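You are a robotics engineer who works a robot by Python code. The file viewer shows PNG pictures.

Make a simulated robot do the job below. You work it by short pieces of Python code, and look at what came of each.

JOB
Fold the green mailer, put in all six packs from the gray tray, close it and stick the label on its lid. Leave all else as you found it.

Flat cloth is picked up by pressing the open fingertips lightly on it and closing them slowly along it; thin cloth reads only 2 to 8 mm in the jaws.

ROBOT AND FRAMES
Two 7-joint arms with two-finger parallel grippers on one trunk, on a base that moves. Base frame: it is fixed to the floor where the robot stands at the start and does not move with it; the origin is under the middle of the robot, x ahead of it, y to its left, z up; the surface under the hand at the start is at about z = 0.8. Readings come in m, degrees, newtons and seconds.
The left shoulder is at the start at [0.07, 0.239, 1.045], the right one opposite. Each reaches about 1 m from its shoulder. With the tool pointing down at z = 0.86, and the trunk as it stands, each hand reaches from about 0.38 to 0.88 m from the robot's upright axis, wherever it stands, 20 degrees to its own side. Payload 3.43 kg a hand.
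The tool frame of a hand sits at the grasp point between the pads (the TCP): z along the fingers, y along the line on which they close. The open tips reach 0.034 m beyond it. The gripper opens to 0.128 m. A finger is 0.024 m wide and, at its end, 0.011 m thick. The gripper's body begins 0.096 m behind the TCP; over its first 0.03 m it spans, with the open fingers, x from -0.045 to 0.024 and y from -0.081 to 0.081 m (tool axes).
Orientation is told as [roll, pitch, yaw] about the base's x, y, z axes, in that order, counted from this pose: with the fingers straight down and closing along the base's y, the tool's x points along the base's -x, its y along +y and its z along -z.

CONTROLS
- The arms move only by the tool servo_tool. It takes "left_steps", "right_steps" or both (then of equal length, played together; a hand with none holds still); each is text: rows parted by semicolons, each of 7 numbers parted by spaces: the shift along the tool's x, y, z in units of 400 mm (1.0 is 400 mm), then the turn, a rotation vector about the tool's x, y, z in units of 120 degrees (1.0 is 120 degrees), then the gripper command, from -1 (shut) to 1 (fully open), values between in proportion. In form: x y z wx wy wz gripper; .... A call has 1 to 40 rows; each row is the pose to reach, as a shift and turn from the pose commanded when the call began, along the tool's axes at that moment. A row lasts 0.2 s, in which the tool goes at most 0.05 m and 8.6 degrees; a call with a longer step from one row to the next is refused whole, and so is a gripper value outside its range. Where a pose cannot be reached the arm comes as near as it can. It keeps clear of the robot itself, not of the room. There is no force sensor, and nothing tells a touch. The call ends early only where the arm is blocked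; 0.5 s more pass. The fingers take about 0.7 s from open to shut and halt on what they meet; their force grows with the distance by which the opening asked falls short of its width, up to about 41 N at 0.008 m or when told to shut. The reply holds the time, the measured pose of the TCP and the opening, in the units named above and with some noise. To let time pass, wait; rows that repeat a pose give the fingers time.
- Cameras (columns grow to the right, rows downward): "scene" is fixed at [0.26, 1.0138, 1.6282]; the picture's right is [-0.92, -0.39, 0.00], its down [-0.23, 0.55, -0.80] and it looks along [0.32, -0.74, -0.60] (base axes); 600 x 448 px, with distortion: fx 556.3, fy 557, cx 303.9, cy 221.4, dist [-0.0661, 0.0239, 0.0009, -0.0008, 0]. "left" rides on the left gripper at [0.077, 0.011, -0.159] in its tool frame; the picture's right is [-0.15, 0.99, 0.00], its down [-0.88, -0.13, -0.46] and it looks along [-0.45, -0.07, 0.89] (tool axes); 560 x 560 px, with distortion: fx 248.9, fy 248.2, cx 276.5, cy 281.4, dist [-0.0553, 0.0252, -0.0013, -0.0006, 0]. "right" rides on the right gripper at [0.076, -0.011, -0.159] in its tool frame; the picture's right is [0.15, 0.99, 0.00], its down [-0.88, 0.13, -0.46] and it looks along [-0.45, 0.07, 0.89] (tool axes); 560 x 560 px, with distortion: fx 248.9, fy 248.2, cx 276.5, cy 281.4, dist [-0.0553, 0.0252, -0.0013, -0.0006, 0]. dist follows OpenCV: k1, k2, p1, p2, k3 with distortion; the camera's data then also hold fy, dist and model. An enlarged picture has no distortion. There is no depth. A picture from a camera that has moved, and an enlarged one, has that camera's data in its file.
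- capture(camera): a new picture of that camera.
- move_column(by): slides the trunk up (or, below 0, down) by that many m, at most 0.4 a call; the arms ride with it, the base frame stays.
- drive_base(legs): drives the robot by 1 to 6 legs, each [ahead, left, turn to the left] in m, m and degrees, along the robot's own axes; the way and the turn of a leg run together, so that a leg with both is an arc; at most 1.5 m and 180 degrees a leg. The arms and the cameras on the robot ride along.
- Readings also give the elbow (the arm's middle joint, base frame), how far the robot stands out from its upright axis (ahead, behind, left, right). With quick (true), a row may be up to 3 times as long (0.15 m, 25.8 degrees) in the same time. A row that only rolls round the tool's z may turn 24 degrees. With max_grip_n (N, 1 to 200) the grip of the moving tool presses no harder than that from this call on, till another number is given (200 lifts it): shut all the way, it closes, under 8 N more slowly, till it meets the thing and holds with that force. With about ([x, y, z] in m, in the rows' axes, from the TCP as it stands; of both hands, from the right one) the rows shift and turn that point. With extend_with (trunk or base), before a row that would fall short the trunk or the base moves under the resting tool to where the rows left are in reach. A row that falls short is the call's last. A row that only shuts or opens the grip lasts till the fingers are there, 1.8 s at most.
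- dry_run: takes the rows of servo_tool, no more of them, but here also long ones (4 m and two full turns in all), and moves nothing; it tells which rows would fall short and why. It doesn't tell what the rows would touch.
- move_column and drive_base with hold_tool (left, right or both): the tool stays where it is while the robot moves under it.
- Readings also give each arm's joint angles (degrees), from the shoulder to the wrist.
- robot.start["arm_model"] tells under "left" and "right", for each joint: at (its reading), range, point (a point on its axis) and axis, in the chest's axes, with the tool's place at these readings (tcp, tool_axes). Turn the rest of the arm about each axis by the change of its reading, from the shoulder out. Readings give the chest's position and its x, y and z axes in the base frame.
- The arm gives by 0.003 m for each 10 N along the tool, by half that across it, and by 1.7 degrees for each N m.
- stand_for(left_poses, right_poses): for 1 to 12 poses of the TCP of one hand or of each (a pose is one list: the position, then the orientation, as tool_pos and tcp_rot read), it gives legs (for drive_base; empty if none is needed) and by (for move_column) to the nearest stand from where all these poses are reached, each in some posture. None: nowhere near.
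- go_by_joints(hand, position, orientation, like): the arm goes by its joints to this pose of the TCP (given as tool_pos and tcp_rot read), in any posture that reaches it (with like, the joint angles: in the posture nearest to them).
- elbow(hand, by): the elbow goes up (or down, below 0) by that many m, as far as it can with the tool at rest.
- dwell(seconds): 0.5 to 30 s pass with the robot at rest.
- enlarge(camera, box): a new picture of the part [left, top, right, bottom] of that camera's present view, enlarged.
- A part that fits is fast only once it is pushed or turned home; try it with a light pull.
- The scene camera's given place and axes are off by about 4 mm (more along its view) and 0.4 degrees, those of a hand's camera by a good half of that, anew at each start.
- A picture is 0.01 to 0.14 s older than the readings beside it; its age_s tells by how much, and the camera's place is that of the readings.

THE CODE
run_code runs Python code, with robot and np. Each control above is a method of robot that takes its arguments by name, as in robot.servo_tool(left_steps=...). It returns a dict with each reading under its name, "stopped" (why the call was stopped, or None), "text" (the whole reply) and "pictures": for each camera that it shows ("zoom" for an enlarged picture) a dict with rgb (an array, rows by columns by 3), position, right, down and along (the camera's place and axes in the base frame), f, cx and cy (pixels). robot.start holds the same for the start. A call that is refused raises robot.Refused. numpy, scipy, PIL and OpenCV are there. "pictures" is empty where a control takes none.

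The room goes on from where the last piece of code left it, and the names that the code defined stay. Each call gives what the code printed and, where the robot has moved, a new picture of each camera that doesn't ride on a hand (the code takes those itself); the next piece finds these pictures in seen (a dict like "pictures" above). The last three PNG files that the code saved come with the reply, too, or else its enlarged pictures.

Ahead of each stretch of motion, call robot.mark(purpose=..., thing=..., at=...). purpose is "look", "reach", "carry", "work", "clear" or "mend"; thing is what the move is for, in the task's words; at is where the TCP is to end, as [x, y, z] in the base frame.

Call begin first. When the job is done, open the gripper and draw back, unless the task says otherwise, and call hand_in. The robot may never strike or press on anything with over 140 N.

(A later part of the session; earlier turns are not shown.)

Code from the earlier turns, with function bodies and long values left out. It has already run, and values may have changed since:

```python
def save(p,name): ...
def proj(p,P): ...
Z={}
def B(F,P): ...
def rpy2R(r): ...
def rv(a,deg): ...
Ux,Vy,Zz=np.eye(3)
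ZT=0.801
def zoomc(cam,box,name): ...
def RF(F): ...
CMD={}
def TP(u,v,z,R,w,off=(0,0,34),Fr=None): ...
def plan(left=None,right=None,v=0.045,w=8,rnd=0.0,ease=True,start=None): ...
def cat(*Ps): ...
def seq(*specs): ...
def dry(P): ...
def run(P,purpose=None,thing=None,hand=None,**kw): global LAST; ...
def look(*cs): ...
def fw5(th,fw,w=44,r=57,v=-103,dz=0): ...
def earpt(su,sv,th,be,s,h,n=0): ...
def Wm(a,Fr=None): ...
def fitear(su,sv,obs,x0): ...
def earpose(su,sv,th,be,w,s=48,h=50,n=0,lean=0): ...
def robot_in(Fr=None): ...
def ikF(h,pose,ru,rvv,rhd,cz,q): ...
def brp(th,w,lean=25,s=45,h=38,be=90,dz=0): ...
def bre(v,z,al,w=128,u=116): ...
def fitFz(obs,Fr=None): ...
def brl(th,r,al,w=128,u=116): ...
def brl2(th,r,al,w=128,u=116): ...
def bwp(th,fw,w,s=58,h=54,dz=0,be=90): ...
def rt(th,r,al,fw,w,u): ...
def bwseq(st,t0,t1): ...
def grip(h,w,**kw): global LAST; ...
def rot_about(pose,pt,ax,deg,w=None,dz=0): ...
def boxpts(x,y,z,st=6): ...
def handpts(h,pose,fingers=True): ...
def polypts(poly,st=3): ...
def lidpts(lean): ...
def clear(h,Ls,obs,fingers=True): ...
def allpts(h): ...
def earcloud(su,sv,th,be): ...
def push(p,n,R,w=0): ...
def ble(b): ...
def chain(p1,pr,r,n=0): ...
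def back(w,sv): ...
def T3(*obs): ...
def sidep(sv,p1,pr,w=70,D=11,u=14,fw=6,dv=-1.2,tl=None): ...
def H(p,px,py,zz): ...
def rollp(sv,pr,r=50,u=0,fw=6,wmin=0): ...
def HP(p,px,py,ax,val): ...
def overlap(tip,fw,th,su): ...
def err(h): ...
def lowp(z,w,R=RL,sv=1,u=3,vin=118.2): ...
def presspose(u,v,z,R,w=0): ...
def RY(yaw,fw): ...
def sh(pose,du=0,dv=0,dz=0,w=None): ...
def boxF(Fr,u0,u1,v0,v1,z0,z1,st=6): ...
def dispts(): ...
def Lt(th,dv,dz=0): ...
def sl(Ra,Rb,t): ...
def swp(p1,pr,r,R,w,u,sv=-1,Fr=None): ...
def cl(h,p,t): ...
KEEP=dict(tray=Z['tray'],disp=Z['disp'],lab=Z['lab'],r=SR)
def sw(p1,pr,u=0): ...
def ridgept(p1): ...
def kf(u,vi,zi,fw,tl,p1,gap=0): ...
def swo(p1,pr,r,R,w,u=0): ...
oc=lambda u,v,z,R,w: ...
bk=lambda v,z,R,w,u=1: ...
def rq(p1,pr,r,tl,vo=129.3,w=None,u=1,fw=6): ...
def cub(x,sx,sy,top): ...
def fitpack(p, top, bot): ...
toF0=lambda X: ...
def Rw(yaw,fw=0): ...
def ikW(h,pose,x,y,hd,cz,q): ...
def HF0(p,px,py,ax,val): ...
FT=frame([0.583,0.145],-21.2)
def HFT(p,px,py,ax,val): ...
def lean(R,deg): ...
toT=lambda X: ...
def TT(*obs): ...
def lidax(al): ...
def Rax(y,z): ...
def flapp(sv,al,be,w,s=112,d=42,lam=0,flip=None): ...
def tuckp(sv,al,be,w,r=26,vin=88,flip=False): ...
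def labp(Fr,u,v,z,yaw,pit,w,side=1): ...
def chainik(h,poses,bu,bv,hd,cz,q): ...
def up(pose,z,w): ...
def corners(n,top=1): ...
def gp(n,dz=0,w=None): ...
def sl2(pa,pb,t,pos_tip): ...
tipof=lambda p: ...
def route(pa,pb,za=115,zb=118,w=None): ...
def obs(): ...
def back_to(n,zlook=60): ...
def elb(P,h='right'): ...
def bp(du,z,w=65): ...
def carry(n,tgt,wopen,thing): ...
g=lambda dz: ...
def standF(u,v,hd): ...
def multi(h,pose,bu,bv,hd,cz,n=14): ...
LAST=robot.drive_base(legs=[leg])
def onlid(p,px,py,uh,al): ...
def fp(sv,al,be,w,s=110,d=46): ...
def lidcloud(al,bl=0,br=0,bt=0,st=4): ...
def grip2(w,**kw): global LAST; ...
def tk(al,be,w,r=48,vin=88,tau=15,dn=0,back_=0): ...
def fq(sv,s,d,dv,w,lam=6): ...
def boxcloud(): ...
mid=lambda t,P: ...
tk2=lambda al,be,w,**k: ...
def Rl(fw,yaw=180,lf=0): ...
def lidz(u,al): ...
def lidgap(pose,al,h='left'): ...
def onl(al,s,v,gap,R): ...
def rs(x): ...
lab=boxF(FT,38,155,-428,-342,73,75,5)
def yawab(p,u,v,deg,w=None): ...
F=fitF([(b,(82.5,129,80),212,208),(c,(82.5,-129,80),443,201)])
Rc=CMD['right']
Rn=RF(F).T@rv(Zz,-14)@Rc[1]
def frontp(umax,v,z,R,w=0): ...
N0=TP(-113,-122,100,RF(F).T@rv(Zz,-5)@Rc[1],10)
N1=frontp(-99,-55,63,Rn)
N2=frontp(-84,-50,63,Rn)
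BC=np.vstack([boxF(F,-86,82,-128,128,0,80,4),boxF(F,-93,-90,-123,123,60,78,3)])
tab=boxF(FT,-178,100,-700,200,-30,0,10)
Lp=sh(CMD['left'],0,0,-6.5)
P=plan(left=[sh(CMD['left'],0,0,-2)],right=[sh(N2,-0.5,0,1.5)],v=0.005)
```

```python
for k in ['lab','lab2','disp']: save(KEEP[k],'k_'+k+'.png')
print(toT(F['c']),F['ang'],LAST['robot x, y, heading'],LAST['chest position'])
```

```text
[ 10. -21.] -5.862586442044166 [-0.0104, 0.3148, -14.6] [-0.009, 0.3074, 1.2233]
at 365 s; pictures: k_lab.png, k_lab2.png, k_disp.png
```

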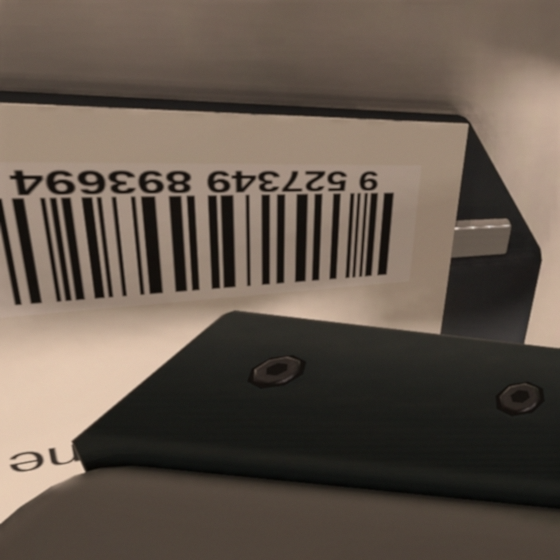

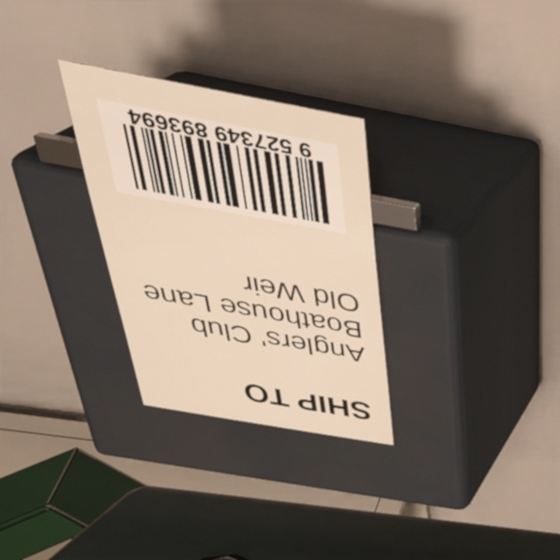

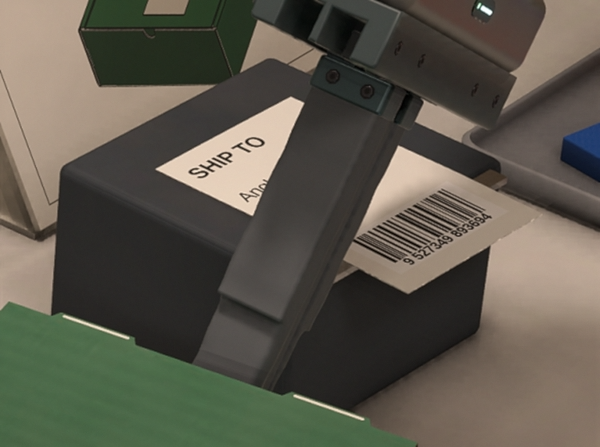

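```python
def labr(Fr,u,v,z,yaw,pit,roll,w):
    """roll 0: camera on the right (jaws vertical); roll 90: camera on top"""
    p=labp(Fr,u,v,z,yaw,pit,w,-1);R=p[1]@rv(Zz,-roll);t=tipof(p);return (t-R[:,2]*.034,R,p[2])
print(np.round(labr(FT,0,0,0,0,0,90,0)[1][:,0],2))
c0=CMD['right'];print(np.round((B(FT,tipof(c0))-[0,0,ZT])*1e3),np.round(RF(FT).T@c0[1],2))
W1=sh(c0,-22,-22,10)
W2=labr(FT,-70,-220,115,42,18,65,12)
W3=labr(FT,-20,-360,112,6,17,30,28)
W4=labr(FT,18,-380,84,-3,9,0,28)
W5=labr(FT,57,-382,74,-3,7,0,28)
PA=plan(right=[W1,W2,W3],v=0.04,w=7,rnd=0.03)
PB=plan(right=[W4,W5],v=0.015,rnd=0.01,start={**CMD,'right':W3})
BC=boxF(F,-88,86,-128,128,0,80,4)
OB=dict(box=BC,D=boxF(FT,62,185,-445,-323,0,72,4),lab=lab,L=allpts('left'),tab=tab,wall=obs()['wall'])
clear('right',PA['right'][1:],OB);clear('right',PB['right'],OB)
elb(PA['right']+PB['right'])
dry(cat(PA,PB))
x,y,hd=LAST['robot x, y, heading'];q=np.array(LAST['right_joint angles'])
for p in PA['right']+PB['right']:
    r=ikW('right',p,x,y,hd,LAST['chest position'][2],q);q=r[0];print(np.round(q).astype(int),toT(r[3][3]),round((r[3][3][2]-ZT)*1e3))
```

```text
[-0. -0.  1.]
[-71. -95.  64.] [[ 0.22  0.96  0.19]
 [ 0.16 -0.23  0.96]
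 [ 0.96 -0.18 -0.2 ]]
right {'box': (22.2, 'fing', 0), 'D': (87.8, 'fing', 14), 'lab': (62.4, 'fing', 14), 'L': (98.5, 'fing', 0), 'tab': (47.0, 'block', 0), 'wall': (367.6, 'cam', 14)}
right {'box': (148.0, 'block', 7), 'D': (6.4, 'fing', 7), 'lab': (8.5, 'fing', 5), 'L': (220.8, 'block', 2), 'tab': (9.8, 'body', 7), 'wall': (363.7, 'cam', 1)}
elbow v min -684.0 margin 6 err 0.0
24 rows: every row is in reach
[ 20  58 -48 114 -49  24 -71] [-373. -624.] 198
[ 17  62 -47 118 -51  17 -65] [-389. -641.] 214
[ 17  66 -51 122 -53   7 -58] [-394. -655.] 237
[ 24  70 -61 126 -51  -4 -55] [-387. -668.] 270
[ 28  73 -67 130 -41 -13 -61] [-387. -675.] 291
[ 25  74 -65 133 -34 -20 -65] [-396. -679.] 295
[ 20  74 -60 135 -31 -25 -64] [-406. -682.] 295
[ 16  74 -56 136 -31 -30 -60] [-415. -684.] 292
[ 12  74 -53 136 -33 -34 -54] [-422. -684.] 288
[  9  74 -51 137 -34 -38 -49] [-427. -684.] 284
[  8  74 -50 137 -34 -42 -44] [-430. -684.] 281
[  7  73 -48 137 -34 -47 -39] [-432. -683.] 278
[  6  72 -47 137 -32 -51 -36] [-433. -681.] 274
[  5  72 -46 137 -30 -55 -33] [-433. -680.] 269
[  5  71 -44 138 -27 -58 -31] [-434. -678.] 265
[  4  71 -43 138 -26 -59 -30] [-435. -677.] 262
[  2  68 -41 135 -30 -58 -23] [-440. -669.] 242
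[  0  64 -38 133 -33 -58 -17] [-446. -659.] 219
[ -1  61 -36 130 -36 -58 -11] [-453. -647.] 196
[ -3  57 -33 128 -38 -57  -6] [-460. -631.] 171
[ -2  54 -31 125 -39 -55  -4] [-460. -619.] 156
[ -1  53 -31 122 -39 -53  -4] [-456. -612.] 148
[  0  51 -31 120 -40 -52  -4] [-452. -606.] 142
[  0  51 -30 120 -40 -51  -4] [-451. -603.] 139
at 365 s; pictures: scene
```

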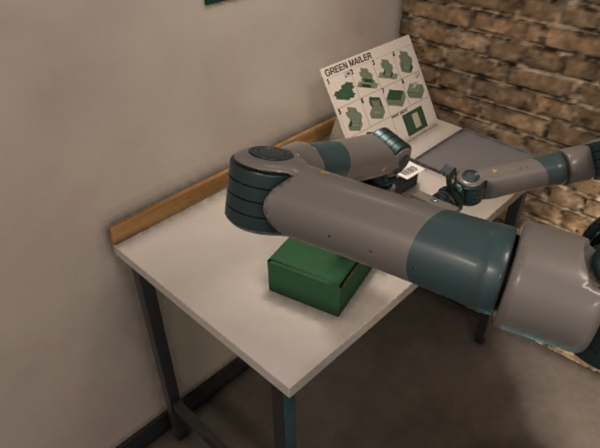

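```python
W2=labr(FT,-45,-230,118,40,18,62,12)
W3=labr(FT,2,-368,108,4,15,28,28)
Lh=TP(38,8,155,Rl(12,168,0),0)
PA=plan(left=[sh(CMD['left'],0,0,35),Lh],right=[W1,W2,W3],v=0.04,w=7,rnd=0.03)
clear('right',PA['right'][1:],{**OB,'L':np.vstack([allpts('left')]+list(handpts('left',Lh).values()))})
elb(PA['right']);dry(PA)
run(PA,'reach','label',hand='right')
print(toT(np.array(LAST['right_elbow'])) if 'right_elbow' in LAST else [k for k in LAST if 'elbow' in k])
pc=look('left','right')
zoomc('scene',[255,235,375,325],'zs')
```

```text
right {'box': (17.6, 'fing', 0), 'D': (65.9, 'fing', 15), 'lab': (40.6, 'fing', 15), 'L': (98.8, 'fing', 0), 'tab': (45.4, 'block', 0), 'wall': (364.9, 'cam', 15)}
elbow v min -681.0 margin 10 err 0.0
17 rows: every row is in reach
left tip [ 36.    7.3 154.1] err [-1.9 -0.8 -0.9] [0.1 0.1 0.2] w 0.0 [  97   11 -100   90  -95   81   76]
right tip [ -98.5 -332.1  106.4] err [ 0.6  0.6 -1.5] [ 0.3  0.1 -0.1] w 27.2 [ 16  71 -55 135 -30 -62 -23]
[-410. -675.]
at 369 s; pictures: scene, left.png, right.png, zs.png
```

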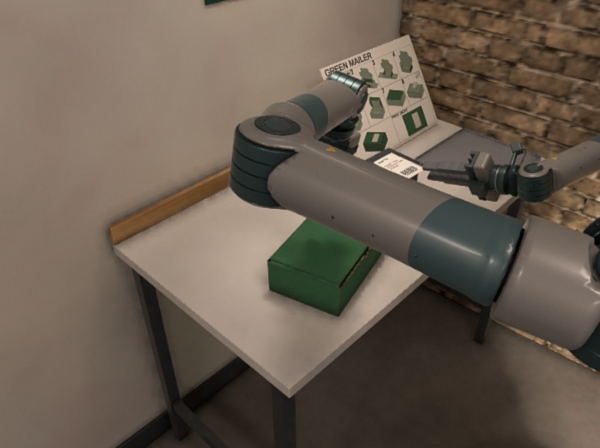

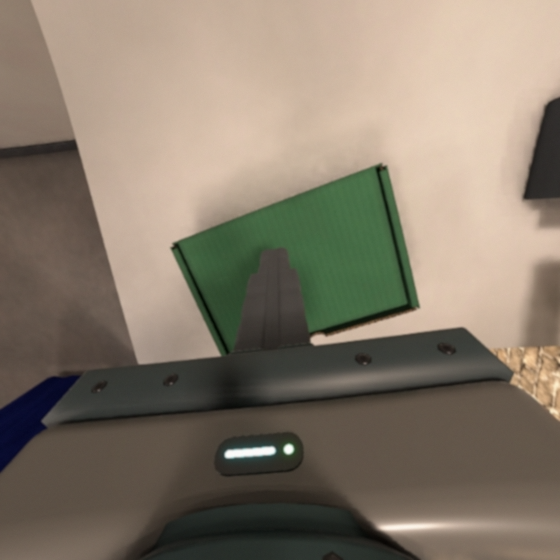

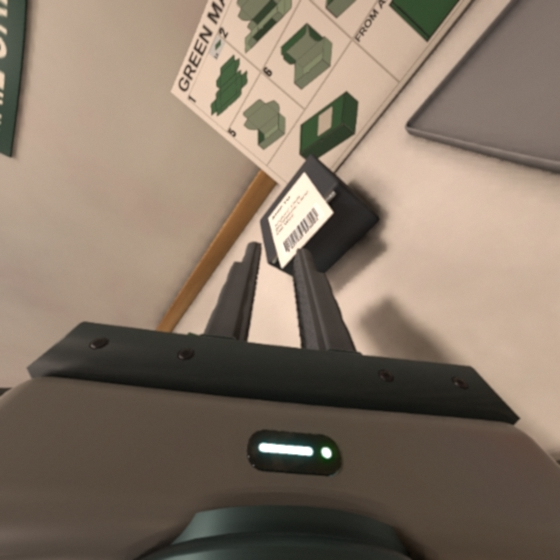

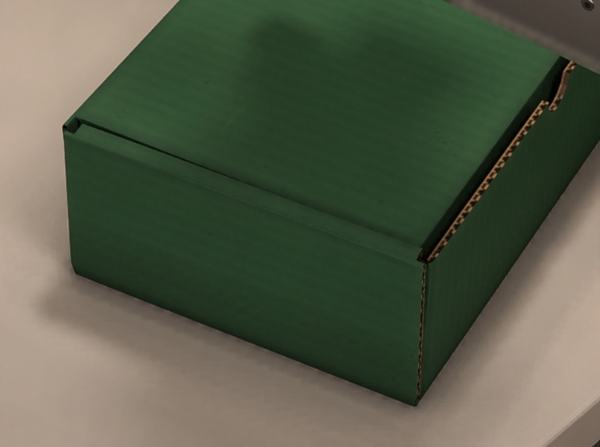

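```python
zoomc('right',[245,150,375,280],'a')
zoomc('scene',[360,135,450,200],'b')
```

```text
at 369 s; pictures: a.png, b.png
```

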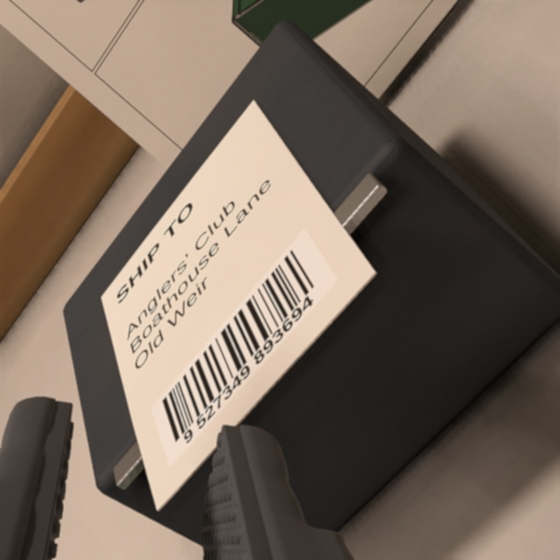

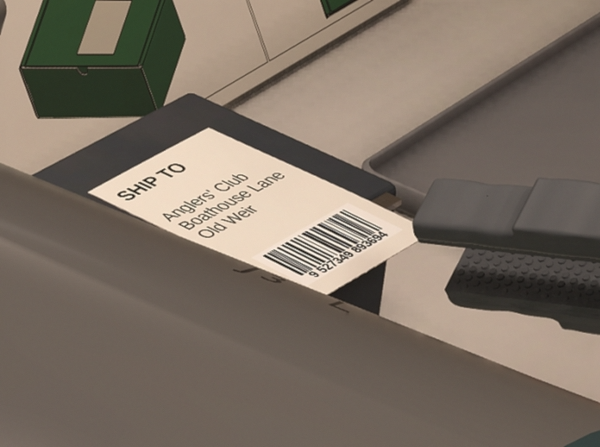

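```python
a,b,l2=Z['a'],Z['b'],KEEP['lab2']
NL=((a,158,511),(l2,364,118));NR=((a,377,273),(l2,58,60));FL=((a,102,295),(l2,394,444),(b,88,192));FR=((a,253,100),(l2,143,405),(b,210,127))
for n,o in (('NL',NL),('NR',NR),('FL',FL),('FR',FR)): print(n,TT(*o[:2]),TT(*o) if len(o)>2 else '')
print('barL',TT((a,119,486),(l2,418,205)),'barR',TT((a,381,184),(l2,35,134)))
for z in (72,74,76): print(z,[HFT(a,*o[0][1:],2,z)[:2] for o in (NL,NR,FL,FR)])
print(np.round((B(FT,a['position'])-[0,0,ZT])*1e3))
```

```text
NL (array([  39.5, -343.3,   72.4]), np.float64(2.5)) 
NR (array([  37.1, -419.7,   71.8]), np.float64(2.0)) 
FL (array([ 154.6, -348.3,   72.5]), np.float64(3.7)) (array([ 154.9, -348.4,   73.1]), np.float64(4.5))
FR (array([ 151.2, -424.2,   72.8]), np.float64(2.7)) (array([ 151.4, -424.3,   73.5]), np.float64(4.2))
barL (array([  64.5, -332.3,   71.4]), np.float64(3.3)) barR (array([  60.6, -432.5,   71.5]), np.float64(4.6))
72 [array([  41.1, -343.1]), array([  37.4, -419.9]), array([ 158.7, -348. ]), array([ 155. , -424.4])]
74 [array([  37.9, -344.6]), array([  34.2, -420.2]), array([ 153.6, -349.5]), array([ 150. , -424.7])]
76 [array([  34.6, -346.1]), array([  31. , -420.6]), array([ 148.5, -351. ]), array([ 145., -425.])]
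[-167. -442.  200.]
at 369 s; pictures: none, as the robot has not moved
```

```python
W4=labr(FT,24,-380,82,-1.5,9.5,4,28)
W5=labr(FT,55.5,-382.2,72.5,-2.3,8,0,28)
lab=boxF(FT,38,155,-424,-343,72,73,4)
PB=plan(right=[W4,W5],v=0.014,w=6,rnd=0.01)
clear('right',PB['right'],dict(D=boxF(FT,61,185,-445,-323,0,72,3),lab=lab,tab=tab));dry(PB)
run(PB,'reach','label',hand='right')
pc=look('right')
zoomc('right',[225,170,345,310],'a')
zoomc('scene',[360,135,480,225],'b')
print(np.round((B(FT,np.array(LAST['right_tool_pos'])+rpy2R(LAST['right_tcp_rot'])[:,2]*.034)-[0,0,ZT])*1e3,1))
```

```text
right {'D': (7.2, 'fing', 7), 'lab': (9.0, 'fing', 5), 'tab': (10.4, 'body', 7)}
8 rows: every row is in reach
left tip [ 36.    7.3 154. ] err [-1.9 -0.8 -1. ] [0.1 0.1 0.1] w 0.0 [  97   11 -100   90  -95   81   76]
right tip [ -50.9 -361.7   71.7] err [ 0.4 -1.3 -0.8] [ 0.2 -0.2  0.1] w 27.2 [ 11  59 -47 121 -41 -59   6]
[  56.2 -383.3   71.7]
at 371 s; pictures: scene, right.png, a.png, b.png
```

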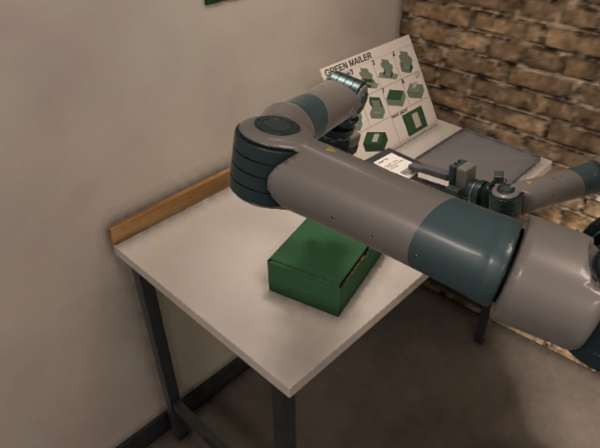

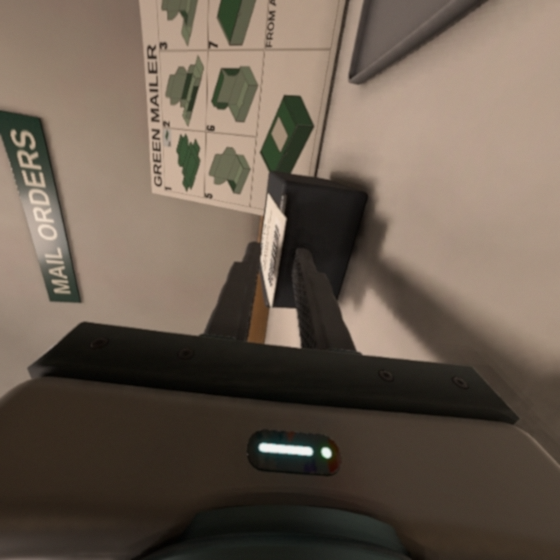

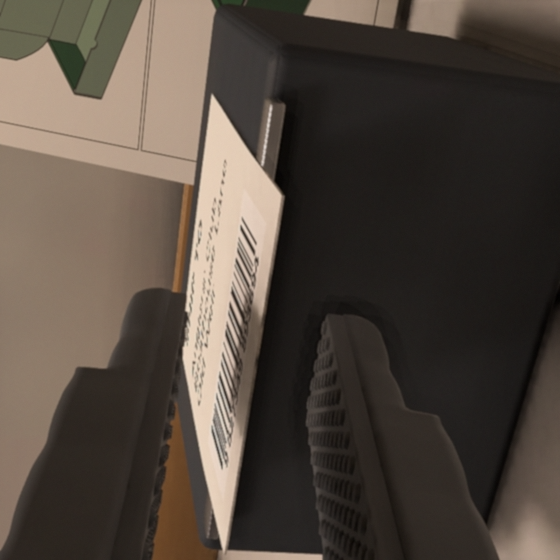

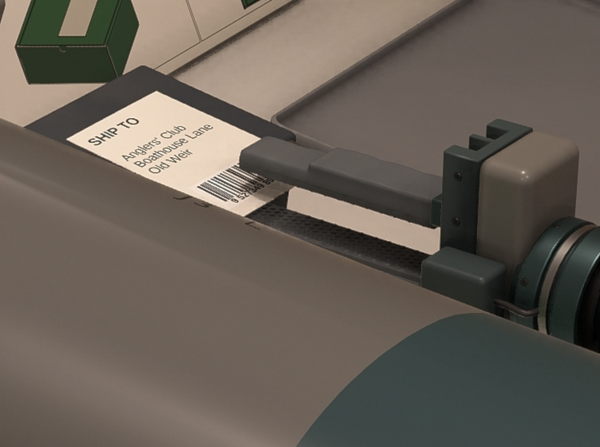

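```python
a=Z['a']
print('NR',HFT(a,284,196,0,37.1),'NL',HFT(a,226,552,0,39.5),'FR',HFT(a,213,94,0,151.2))
# tips: pad-side corners nearest the camera
pt=np.array(LAST['right_tool_pos']);Rt_=rpy2R(LAST['right_tcp_rot'])
for s_ in (1,-1):
    print(s_,[np.round(proj(a,pt+Rt_@np.array([x_,s_*13.6,34])/1e3)[0]) for x_ in (10,0,-10)])
print(np.round(RF(FT).T@Rt_,2))
```

```text
NR [  37.1 -418.6   72.5] NL [  39.5 -343.    72.9] FR [ 151.2 -423.3   72.6]
1 [array([318., 310.]), array([310., 355.]), array([302., 398.])]
-1 [array([187., 292.]), array([182., 338.]), array([176., 381.])]
[[-0.04 -0.14  0.99]
 [-1.    0.01 -0.04]
 [-0.   -0.99 -0.14]]
at 371 s; pictures: none, as the robot has not moved
```

```python
robot.mark(purpose='reach',thing='label',at=[round(float(x),4) for x in CMD['right'][0]])
grip('right',0,max_grip_n=30)
pc=look('right')
zoomc('right',[225,170,345,310],'a')
zoomc('scene',[360,135,480,225],'b')
```

```text
left tip [ 35.    8.  154.9] err [-3.  -0.1 -0.1] [0.1 0.1 0.2] w 0.0 [  97   11 -100   90  -95   81   76]
right tip [ -50.6 -361.1   77. ] err [ 0.6 -0.8  4.1] [-0.  -0.8  0.3] w 0.2 [ 11  59 -47 121 -41 -59   7]
at 372 s; pictures: scene, right.png, a.png, b.png
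```

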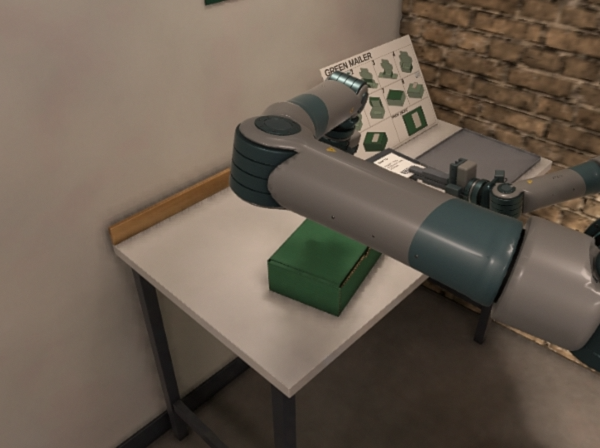

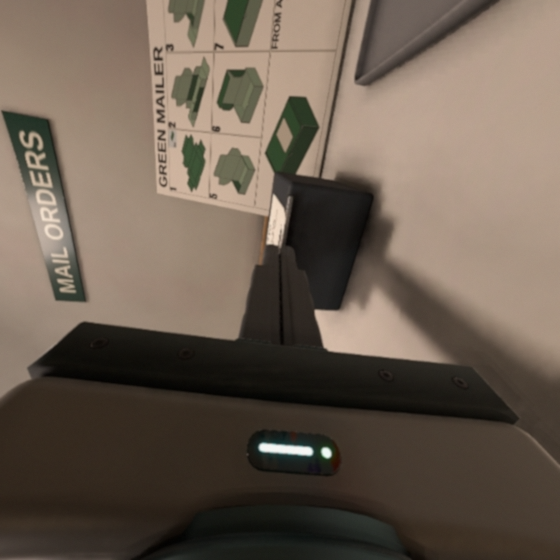

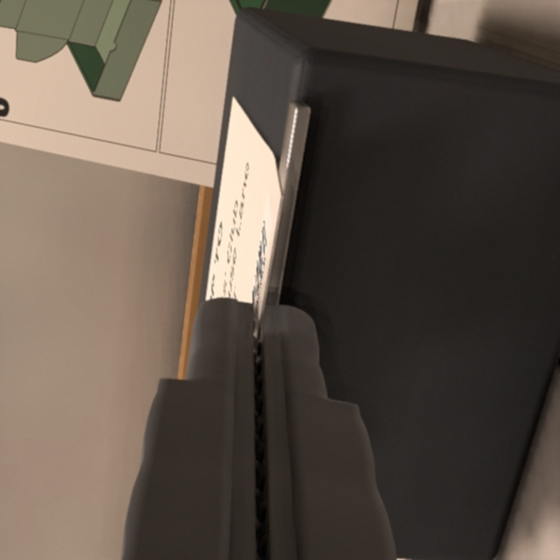

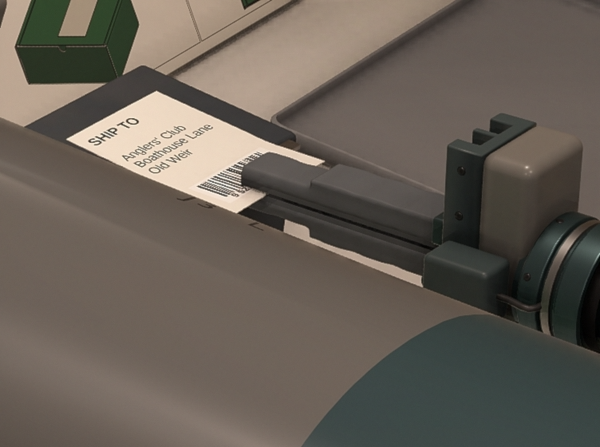

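```python
W6=labr(FT,53,-382.2,100,-2.3,10,0,0)
run(plan(right=[W6],v=0.007),'work','label',hand='right')
pc=look('right')
zoomc('right',[225,170,345,310],'a')
zoomc('scene',[360,125,480,215],'b')
```

```text
left tip [ 36.4   8.4 155.1] err [-1.5  0.3  0.1] [0.1 0.1 0.2] w 0.0 [  97   11 -100   90  -95   81   76]
right tip [ -52.7 -359.6   99.9] err [ 1.   0.2 -0.1] [ 0.1 -0.   0.1] w 0.2 [ 13  61 -46 126 -33 -61   2]
at 373 s; pictures: scene, right.png, a.png, b.png
```

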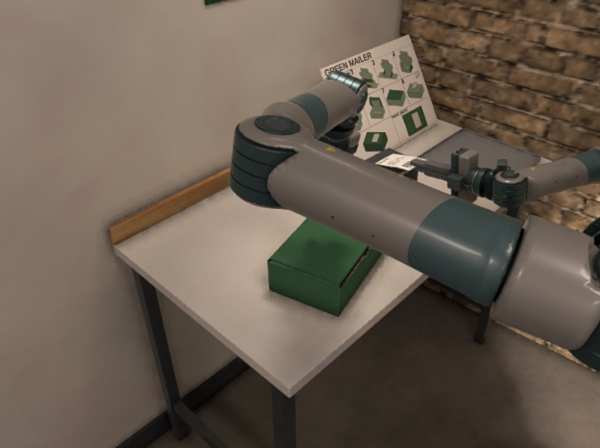

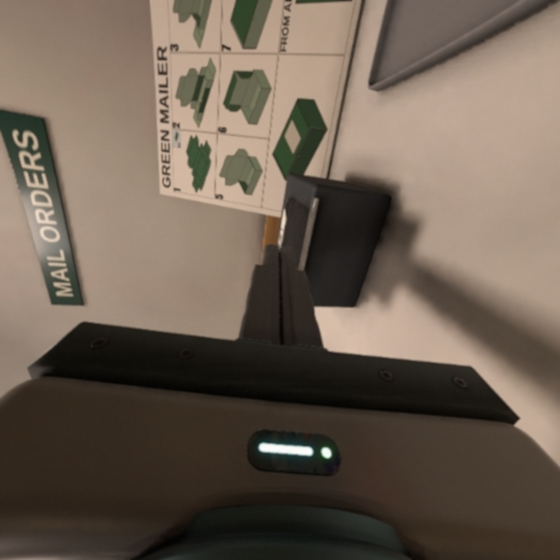

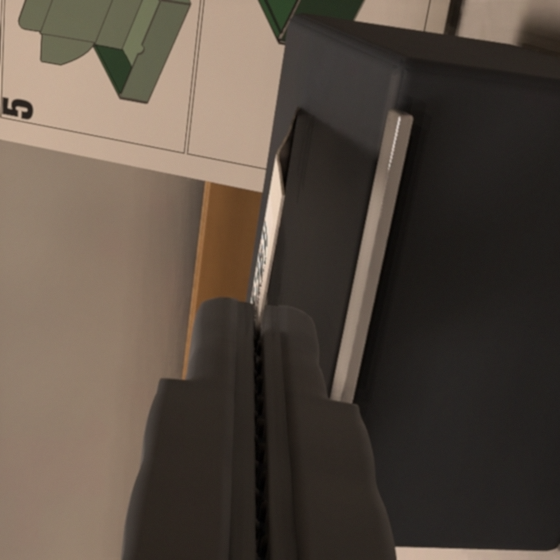

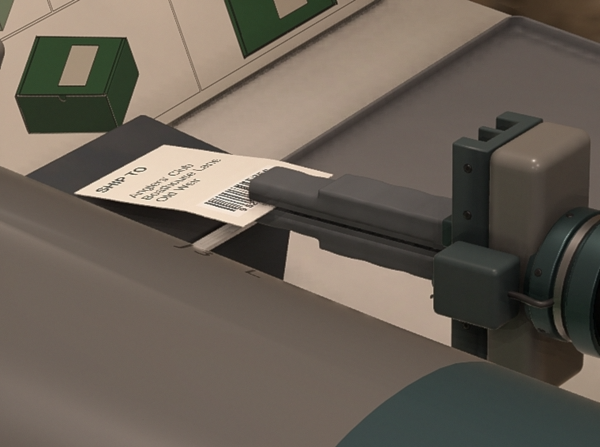

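```python
W7=labr(FT,45,-365,132,-1,9,0,0)
W8=labr(F,-38,-150,138,-4,8,0,0)
W9=labr(F,-37,0,130,0,8,0,0)
P=plan(right=[W7,W8,W9],v=0.032,w=6,rnd=0.025)
clear('right',P['right'],dict(box=BC,D=boxF(FT,61,185,-445,-323,0,72,3),L=allpts('left'),tab=tab));elb(P['right']);dry(P)
dry(plan(right=[W7,W8,W9,labr(F,-37,0,92,0,8,0,0),labr(F,-85,0,98,0,8,0,12)],v=0.032,w=6))
run(P,'carry','label',hand='right')
pc=look('left','right')
zoomc('scene',[255,195,405,325],'zs')
```

```text
right {'box': (37.9, 'fing', 12), 'D': (45.4, 'fing', 0), 'L': (60.8, 'fing', 12), 'tab': (66.0, 'body', 0)}
elbow v min -638.0 margin 10 err 0.0
13 rows: every row is in reach
16 rows: every row is in reach
left tip [ 36.5   8.8 155.1] err [-1.4  0.8  0.1] [-0.1  0.2  0.2] w 0.0 [  97   11 -100   90  -95   81   76]
right tip [-35.4   0.5 129. ] err [ 1.6  0.6 -0.9] [ 0.   0.1 -0.1] w 0.2 [ 23  24 -65 130 -40 -76 -28]
at 377 s; pictures: scene, left.png, right.png, zs.png
```

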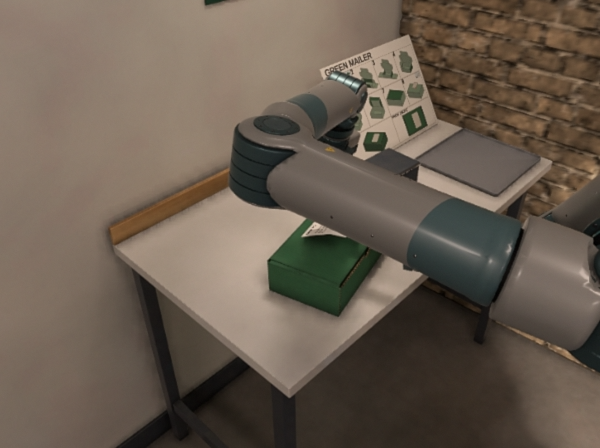

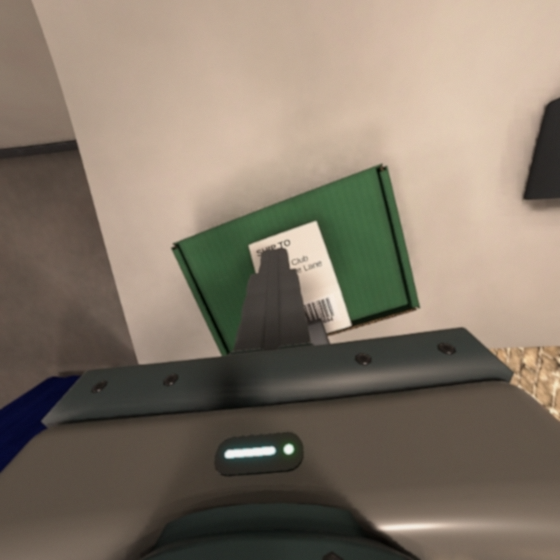

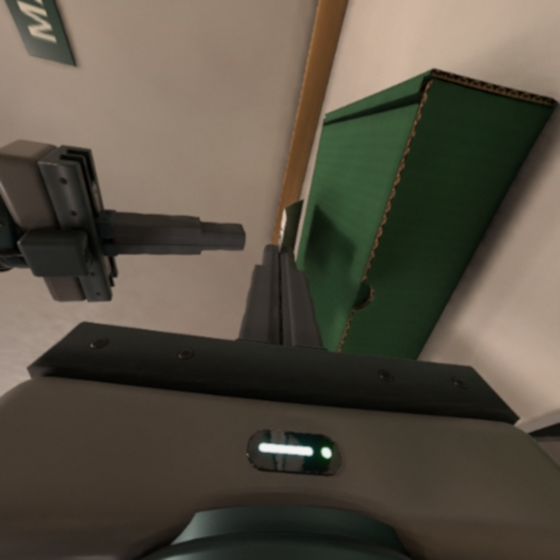

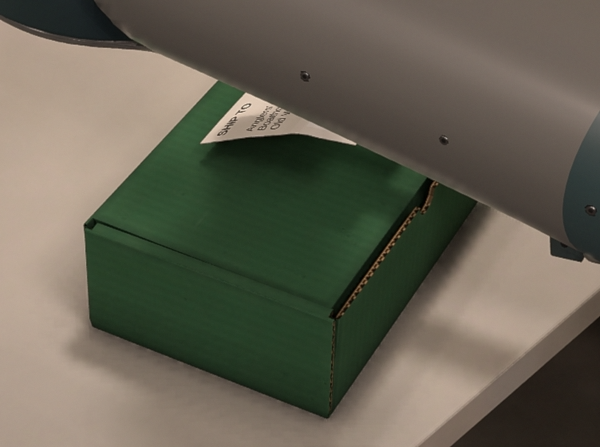

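```python
zoomc('left',[160,150,430,360],'a')
zoomc('right',[245,170,345,270],'b')
zoomc('left',[235,205,365,345],'c')
```

```text
at 377 s; pictures: a.png, b.png, c.png
```

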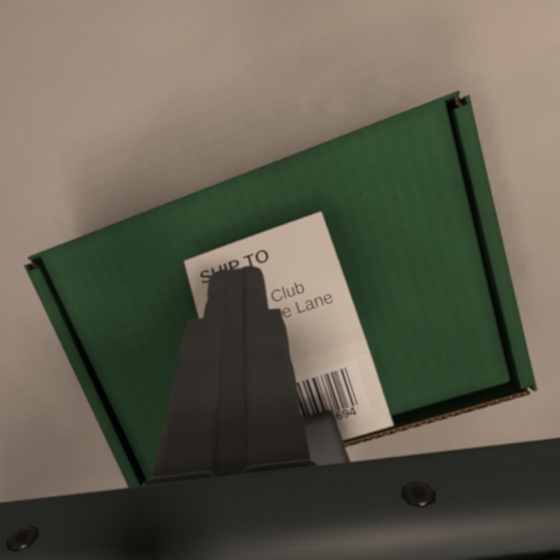

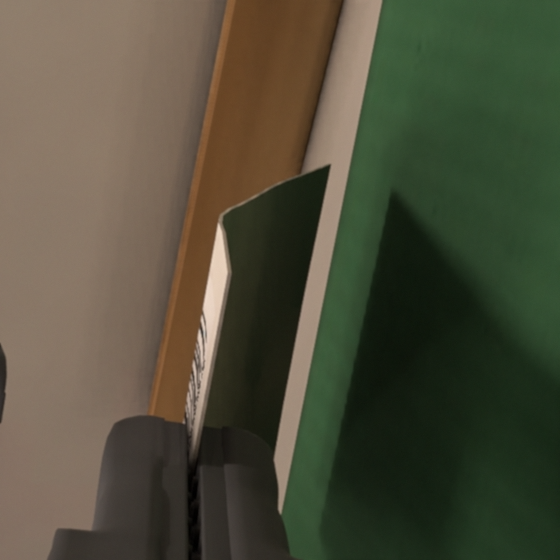

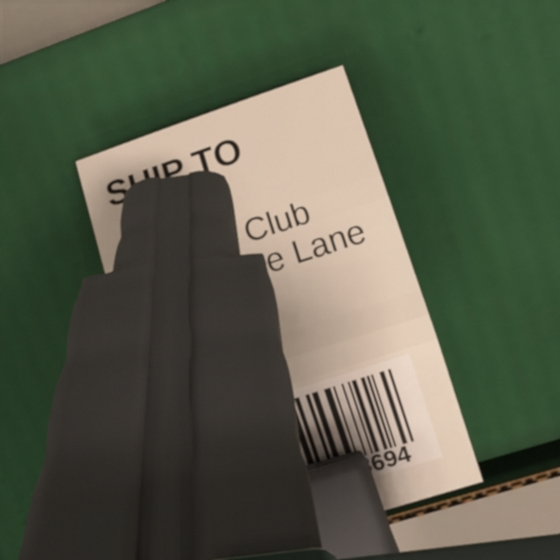

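```python
a,b,c,zs=Z['a'],Z['b'],Z['c'],Z['zs']
print('label farR',T3((c,344,65),(b,330,164)),'farL',T3((c,76,161),(zs,201,144)),'nearR',T3((c,483,482),(b,231,268)))
for z in (92,96,100): print(z,H(c,344,65,z),H(c,76,161,z))
print('nearR@131.5',H(c,483,482,131.5))
print('box rearL',H(a,26,267,80),'rearR',H(a,469,96,80),'frontR',H(a,536,389,80),'hingeL',H(a,41,256,81),'hingeR',H(a,447,101,81),'lid frontR',H(a,510,382,76))
```

```text
label farR (array([ 51.1, -38.6,  91.6]), np.float64(3.0)) farL (array([51.9, 39.1, 93.3]), np.float64(1.4)) nearR (array([-55.8, -38.6, 131.2]), np.float64(10.1))
92 [ 51.1 -38.1] [51.3 39.1]
96 [ 51.3 -37.8] [51.6 38.2]
100 [ 51.6 -37.5] [51.9 37.4]
nearR@131.5 [-55.9 -37.4]
box rearL [ 77.9 130.3] rearR [  79.1 -124.3] frontR [ -86.4 -124.4] hingeL [ 80.6 118.5] hingeR [  80.6 -113.4] lid frontR [ -79.7 -112.8]
at 377 s; pictures: none, as the robot has not moved
```

```python
Rl_=[labr(F,-30.5,2,119,0.2,8,0,0),labr(F,-34.3,2,106,0.2,8,0,0),labr(F,-37,2,92.5,0.2,8,0,0)]
RL3=Rl(10,175,0)
Lq=TP(51,2,100,RL3,0);Lr=TP(51,2,77.5,RL3,0)
P=seq(dict(left=[Lq],right=Rl_,v=0.010,rnd=0.003))
clear('right',P['right'][-1:],dict(box=boxF(F,-88,-84,-123,123,0,78,2),L=np.vstack(list(handpts('left',Lr).values())),tab=tab))
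dry(cat(P,plan(left=[Lr],start={**CMD,'left':Lq})))
run(P,'carry','label',hand='right')
pc=look('left','right')
zoomc('right',[245,170,345,270],'b')
zoomc('scene',[255,195,405,325],'zs')
save(pc['left'],'left.png')
```

```text
right {'box': (4.0, 'fing', 0), 'L': (67.3, 'fing', 0), 'tab': (30.4, 'body', 0)}
9 rows: every row is in reach
left tip [ 48.6   1.6 100.2] err [-2.4 -0.3  0.2] [-0.2 -0.   0.1] w 0.0 [  92   10 -102   84  -97   78   80]
right tip [-37.8   1.1  92.5] err [-0.8 -0.7  0.1] [-0.   0.1 -0.3] w 0.2 [ 21  25 -67 126 -44 -72 -23]
at 379 s; pictures: scene, b.png, zs.png, left.png
```

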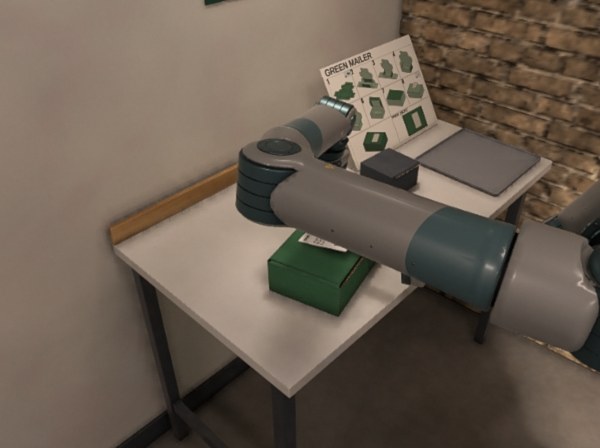

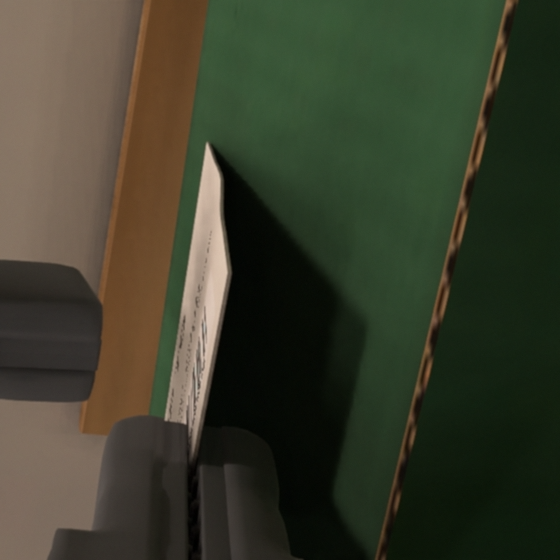

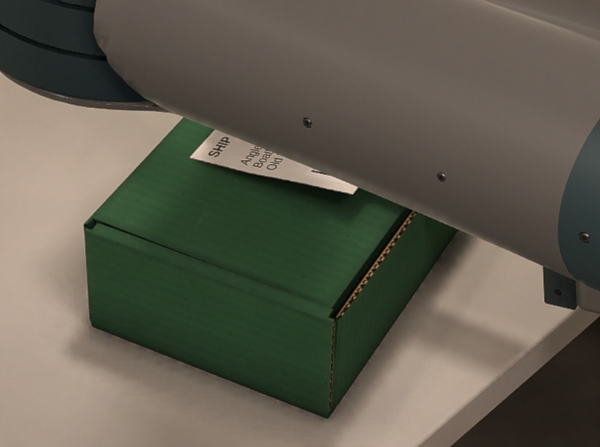

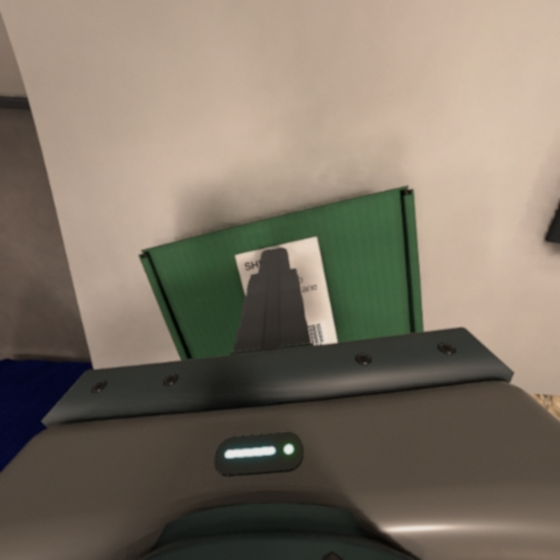

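```python
a=zoomc('left',[125,170,435,360],'a')
save(a,'a.png')
```

```text
at 379 s; pictures: a.png
```

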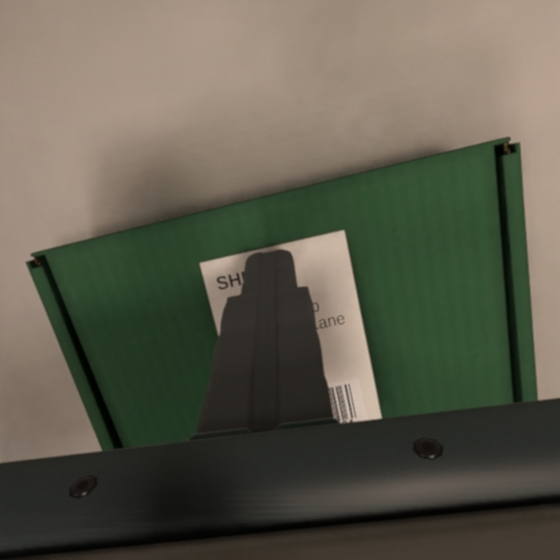

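```python
print('label',H(a,200,263,79.5),H(a,344,230,79.5),'hinge',H(a,43,254,80.5),H(a,495,145,80.5))
run(plan(left=[Lr],v=0.009),'work','label',hand='left')
pc=look('right')
zoomc('right',[245,170,345,270],'b')
zoomc('scene',[255,195,405,325],'zs')
```

```text
label [58.2 39.4] [ 58.  -37.2] hinge [ 81.6 119.1] [  81.4 -113.8]
left tip [48.9  2.5 80.7] err [-2.1  0.6  3.2] [-0.2 -0.1  0.2] w 0.0 [  90   10 -102   84  -99   77   80]
right tip [-37.9   1.3  92.8] err [-0.9 -0.5  0.4] [-0.   0.1 -0.3] w 0.2 [ 21  25 -67 126 -44 -72 -23]
at 380 s; pictures: scene, right.png, b.png, zs.png
```

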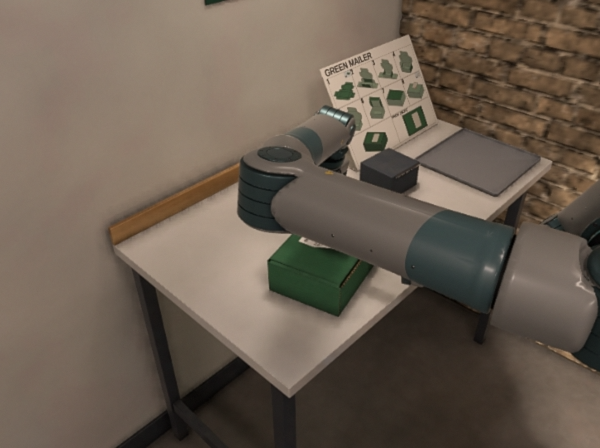

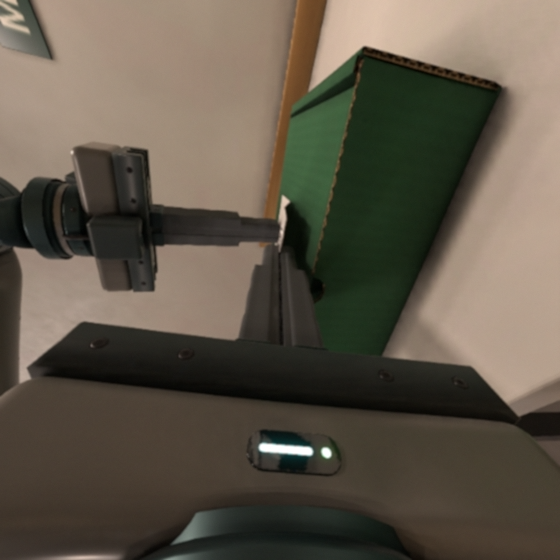

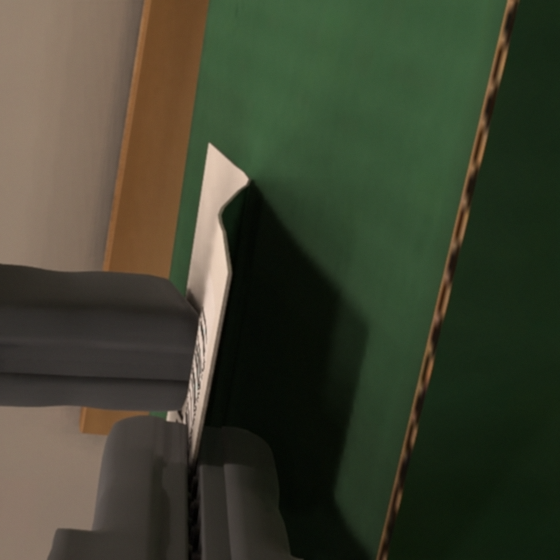

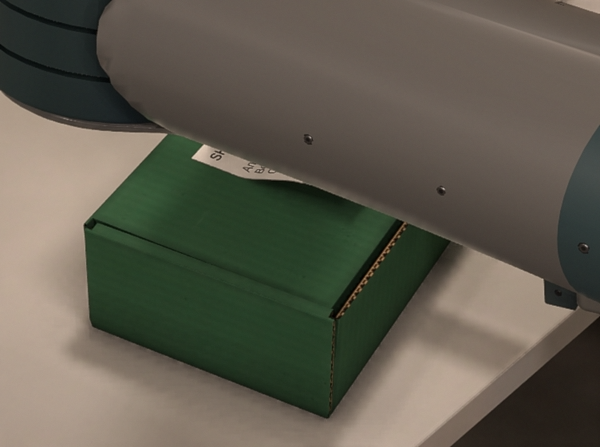

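```python
Q1=labr(F,-38,2,95.5,0.2,8,0,8)
Q2=labr(F,-70,2,101,0.2,8,0,8)
Q3=labr(F,-82,-40,122,3,10,0,30)
Q4=labr(F,-95,-185,150,14,14,0,70)
P=cat({'right':[Q1,Q1]},plan(right=[Q2,Q3,Q4],v=0.025,w=6,rnd=0.012,start={**CMD,'right':Q1}))
P['right']=P['right'][1:]
clear('right',P['right'],dict(box=boxF(F,-88,-84,-123,123,0,78,2),rid=boxF(F,-86,82,-128,-116,60,80,3),L=allpts('left'),tab=tab,D=boxF(FT,61,185,-445,-323,0,72,3)));elb(P['right']);dry(P)
print([ (np.round((B(F,tipof(p))-[0,0,ZT])*1e3),round(p[2]*1e3)) for p in P['right']])
```

```text
right {'box': (3.0, 'fing', 0), 'rid': (21.7, 'fing', 6), 'L': (66.5, 'fing', 0), 'tab': (33.4, 'body', 0), 'D': (132.4, 'fing', 11)}
elbow v min -647.0 margin 2 err 0.0
12 rows: every row is in reach
[(array([-38.,   2.,  96.]), 8), (array([-61.,   2., 100.]), 8), (array([-74., -13., 108.]), 16), (array([-80., -32., 118.]), 26), (array([-83., -53., 125.]), 34), (array([-85., -75., 129.]), 40), (array([-87., -97., 133.]), 46), (array([ -89., -119.,  137.]), 52), (array([ -91., -141.,  142.]), 58), (array([ -93., -163.,  146.]), 64), (array([ -94., -180.,  149.]), 68), (array([ -95., -185.,  150.]), 70)]
at 380 s; pictures: scene
```

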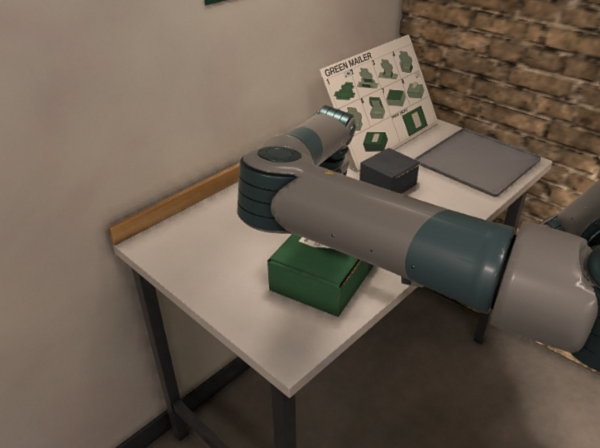

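```python
Q2=labr(F,-67,2,100.5,0.2,8,0,8)
P=cat({'right':[Q1]},plan(right=[Q2],v=0.014,start={**CMD,'right':Q1}))
run(P,'clear','label',hand='right')
pc=look('right','left')
zoomc('right',[245,170,345,270],'b')
zoomc('scene',[255,195,405,325],'zs')
```

```text
left tip [49.   2.5 80.7] err [-2.   0.6  3.2] [-0.2 -0.1  0.2] w 0.0 [  90   10 -102   83  -99   77   80]
right tip [-66.4   1.2 101. ] err [ 0.6 -0.6  0.6] [-0.1  0.2 -0.3] w 8.5 [ 19  25 -67 130 -46 -74 -24]
at 381 s; pictures: scene, left.png, b.png, zs.png
```

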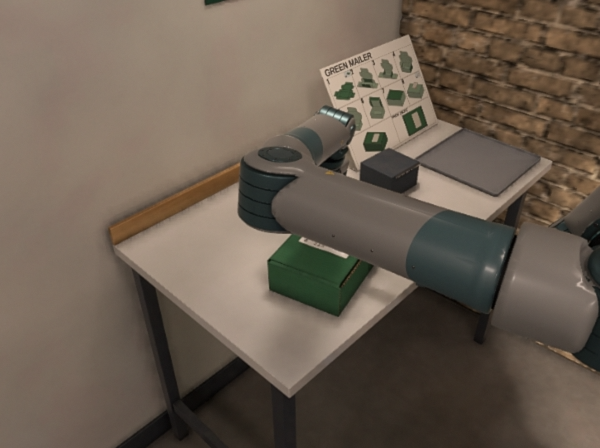

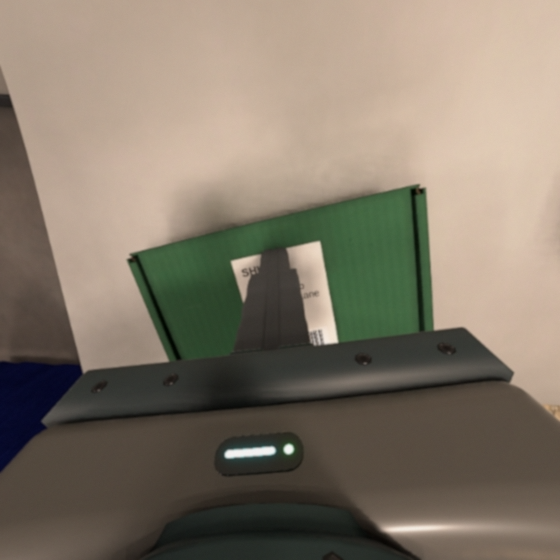

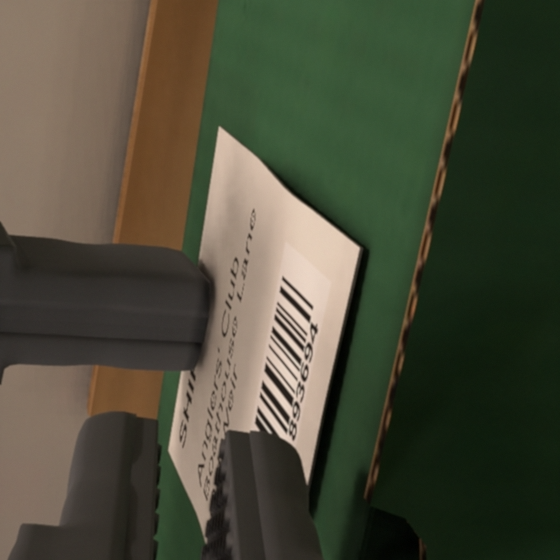

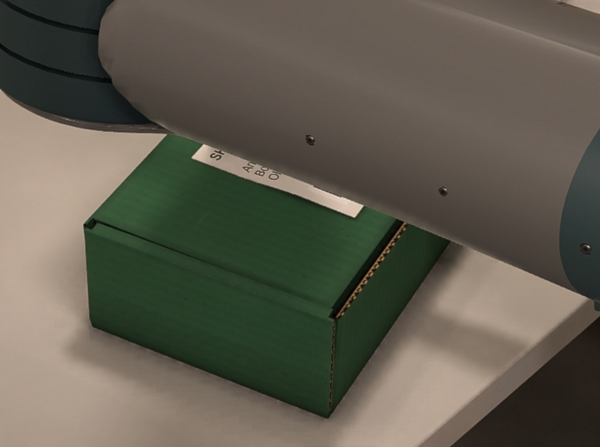

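```python
Q3=labr(F,-72,-40,120,4,10,0,24)
Q4=labr(F,-62,-190,145,22,14,0,80)
PR=plan(right=[Q3,Q4],v=0.028,w=6,rnd=0.012)
def dab(u0,u1,z1,start):
    up=TP(u0-6,2,92,RL3,0);ov=TP(u1+3,2,91,RL3,0);dn=TP(u1,2,z1,RL3,0)
    P=plan(left=[up,ov,dn],v=0.013,rnd=0.005,start={**CMD,'left':start})['left'];return P+[dn]
D1=dab(51,13,76,CMD['left']);D2=dab(13,-25,74.7,D1[-1])
L=D1+D2;R_=PR['right']+[PR['right'][-1]]*(len(L)-len(PR['right']))
print(len(D1),len(D2),len(PR['right']))
P={'left':L,'right':R_}
for i in range(0,len(L),3): clear('right',[R_[i]],dict(L=np.vstack(list(handpts('left',L[i]).values())),box=BC))
elb(PR['right']);dry(P)
```

```text
7 7 9
right {'L': (90.8, 'fing', 0), 'box': (12.0, 'fing', 0)}
right {'L': (55.6, 'fing', 0), 'box': (16.6, 'fing', 0)}
right {'L': (77.0, 'fing', 0), 'box': (33.7, 'fing', 0)}
right {'L': (98.9, 'fing', 0), 'box': (57.7, 'fing', 0)}
right {'L': (95.6, 'fing', 0), 'box': (57.7, 'fing', 0)}
elbow v min -654.0 margin 6 err 0.0
14 rows: every row is in reach
at 381 s; pictures: scene
```

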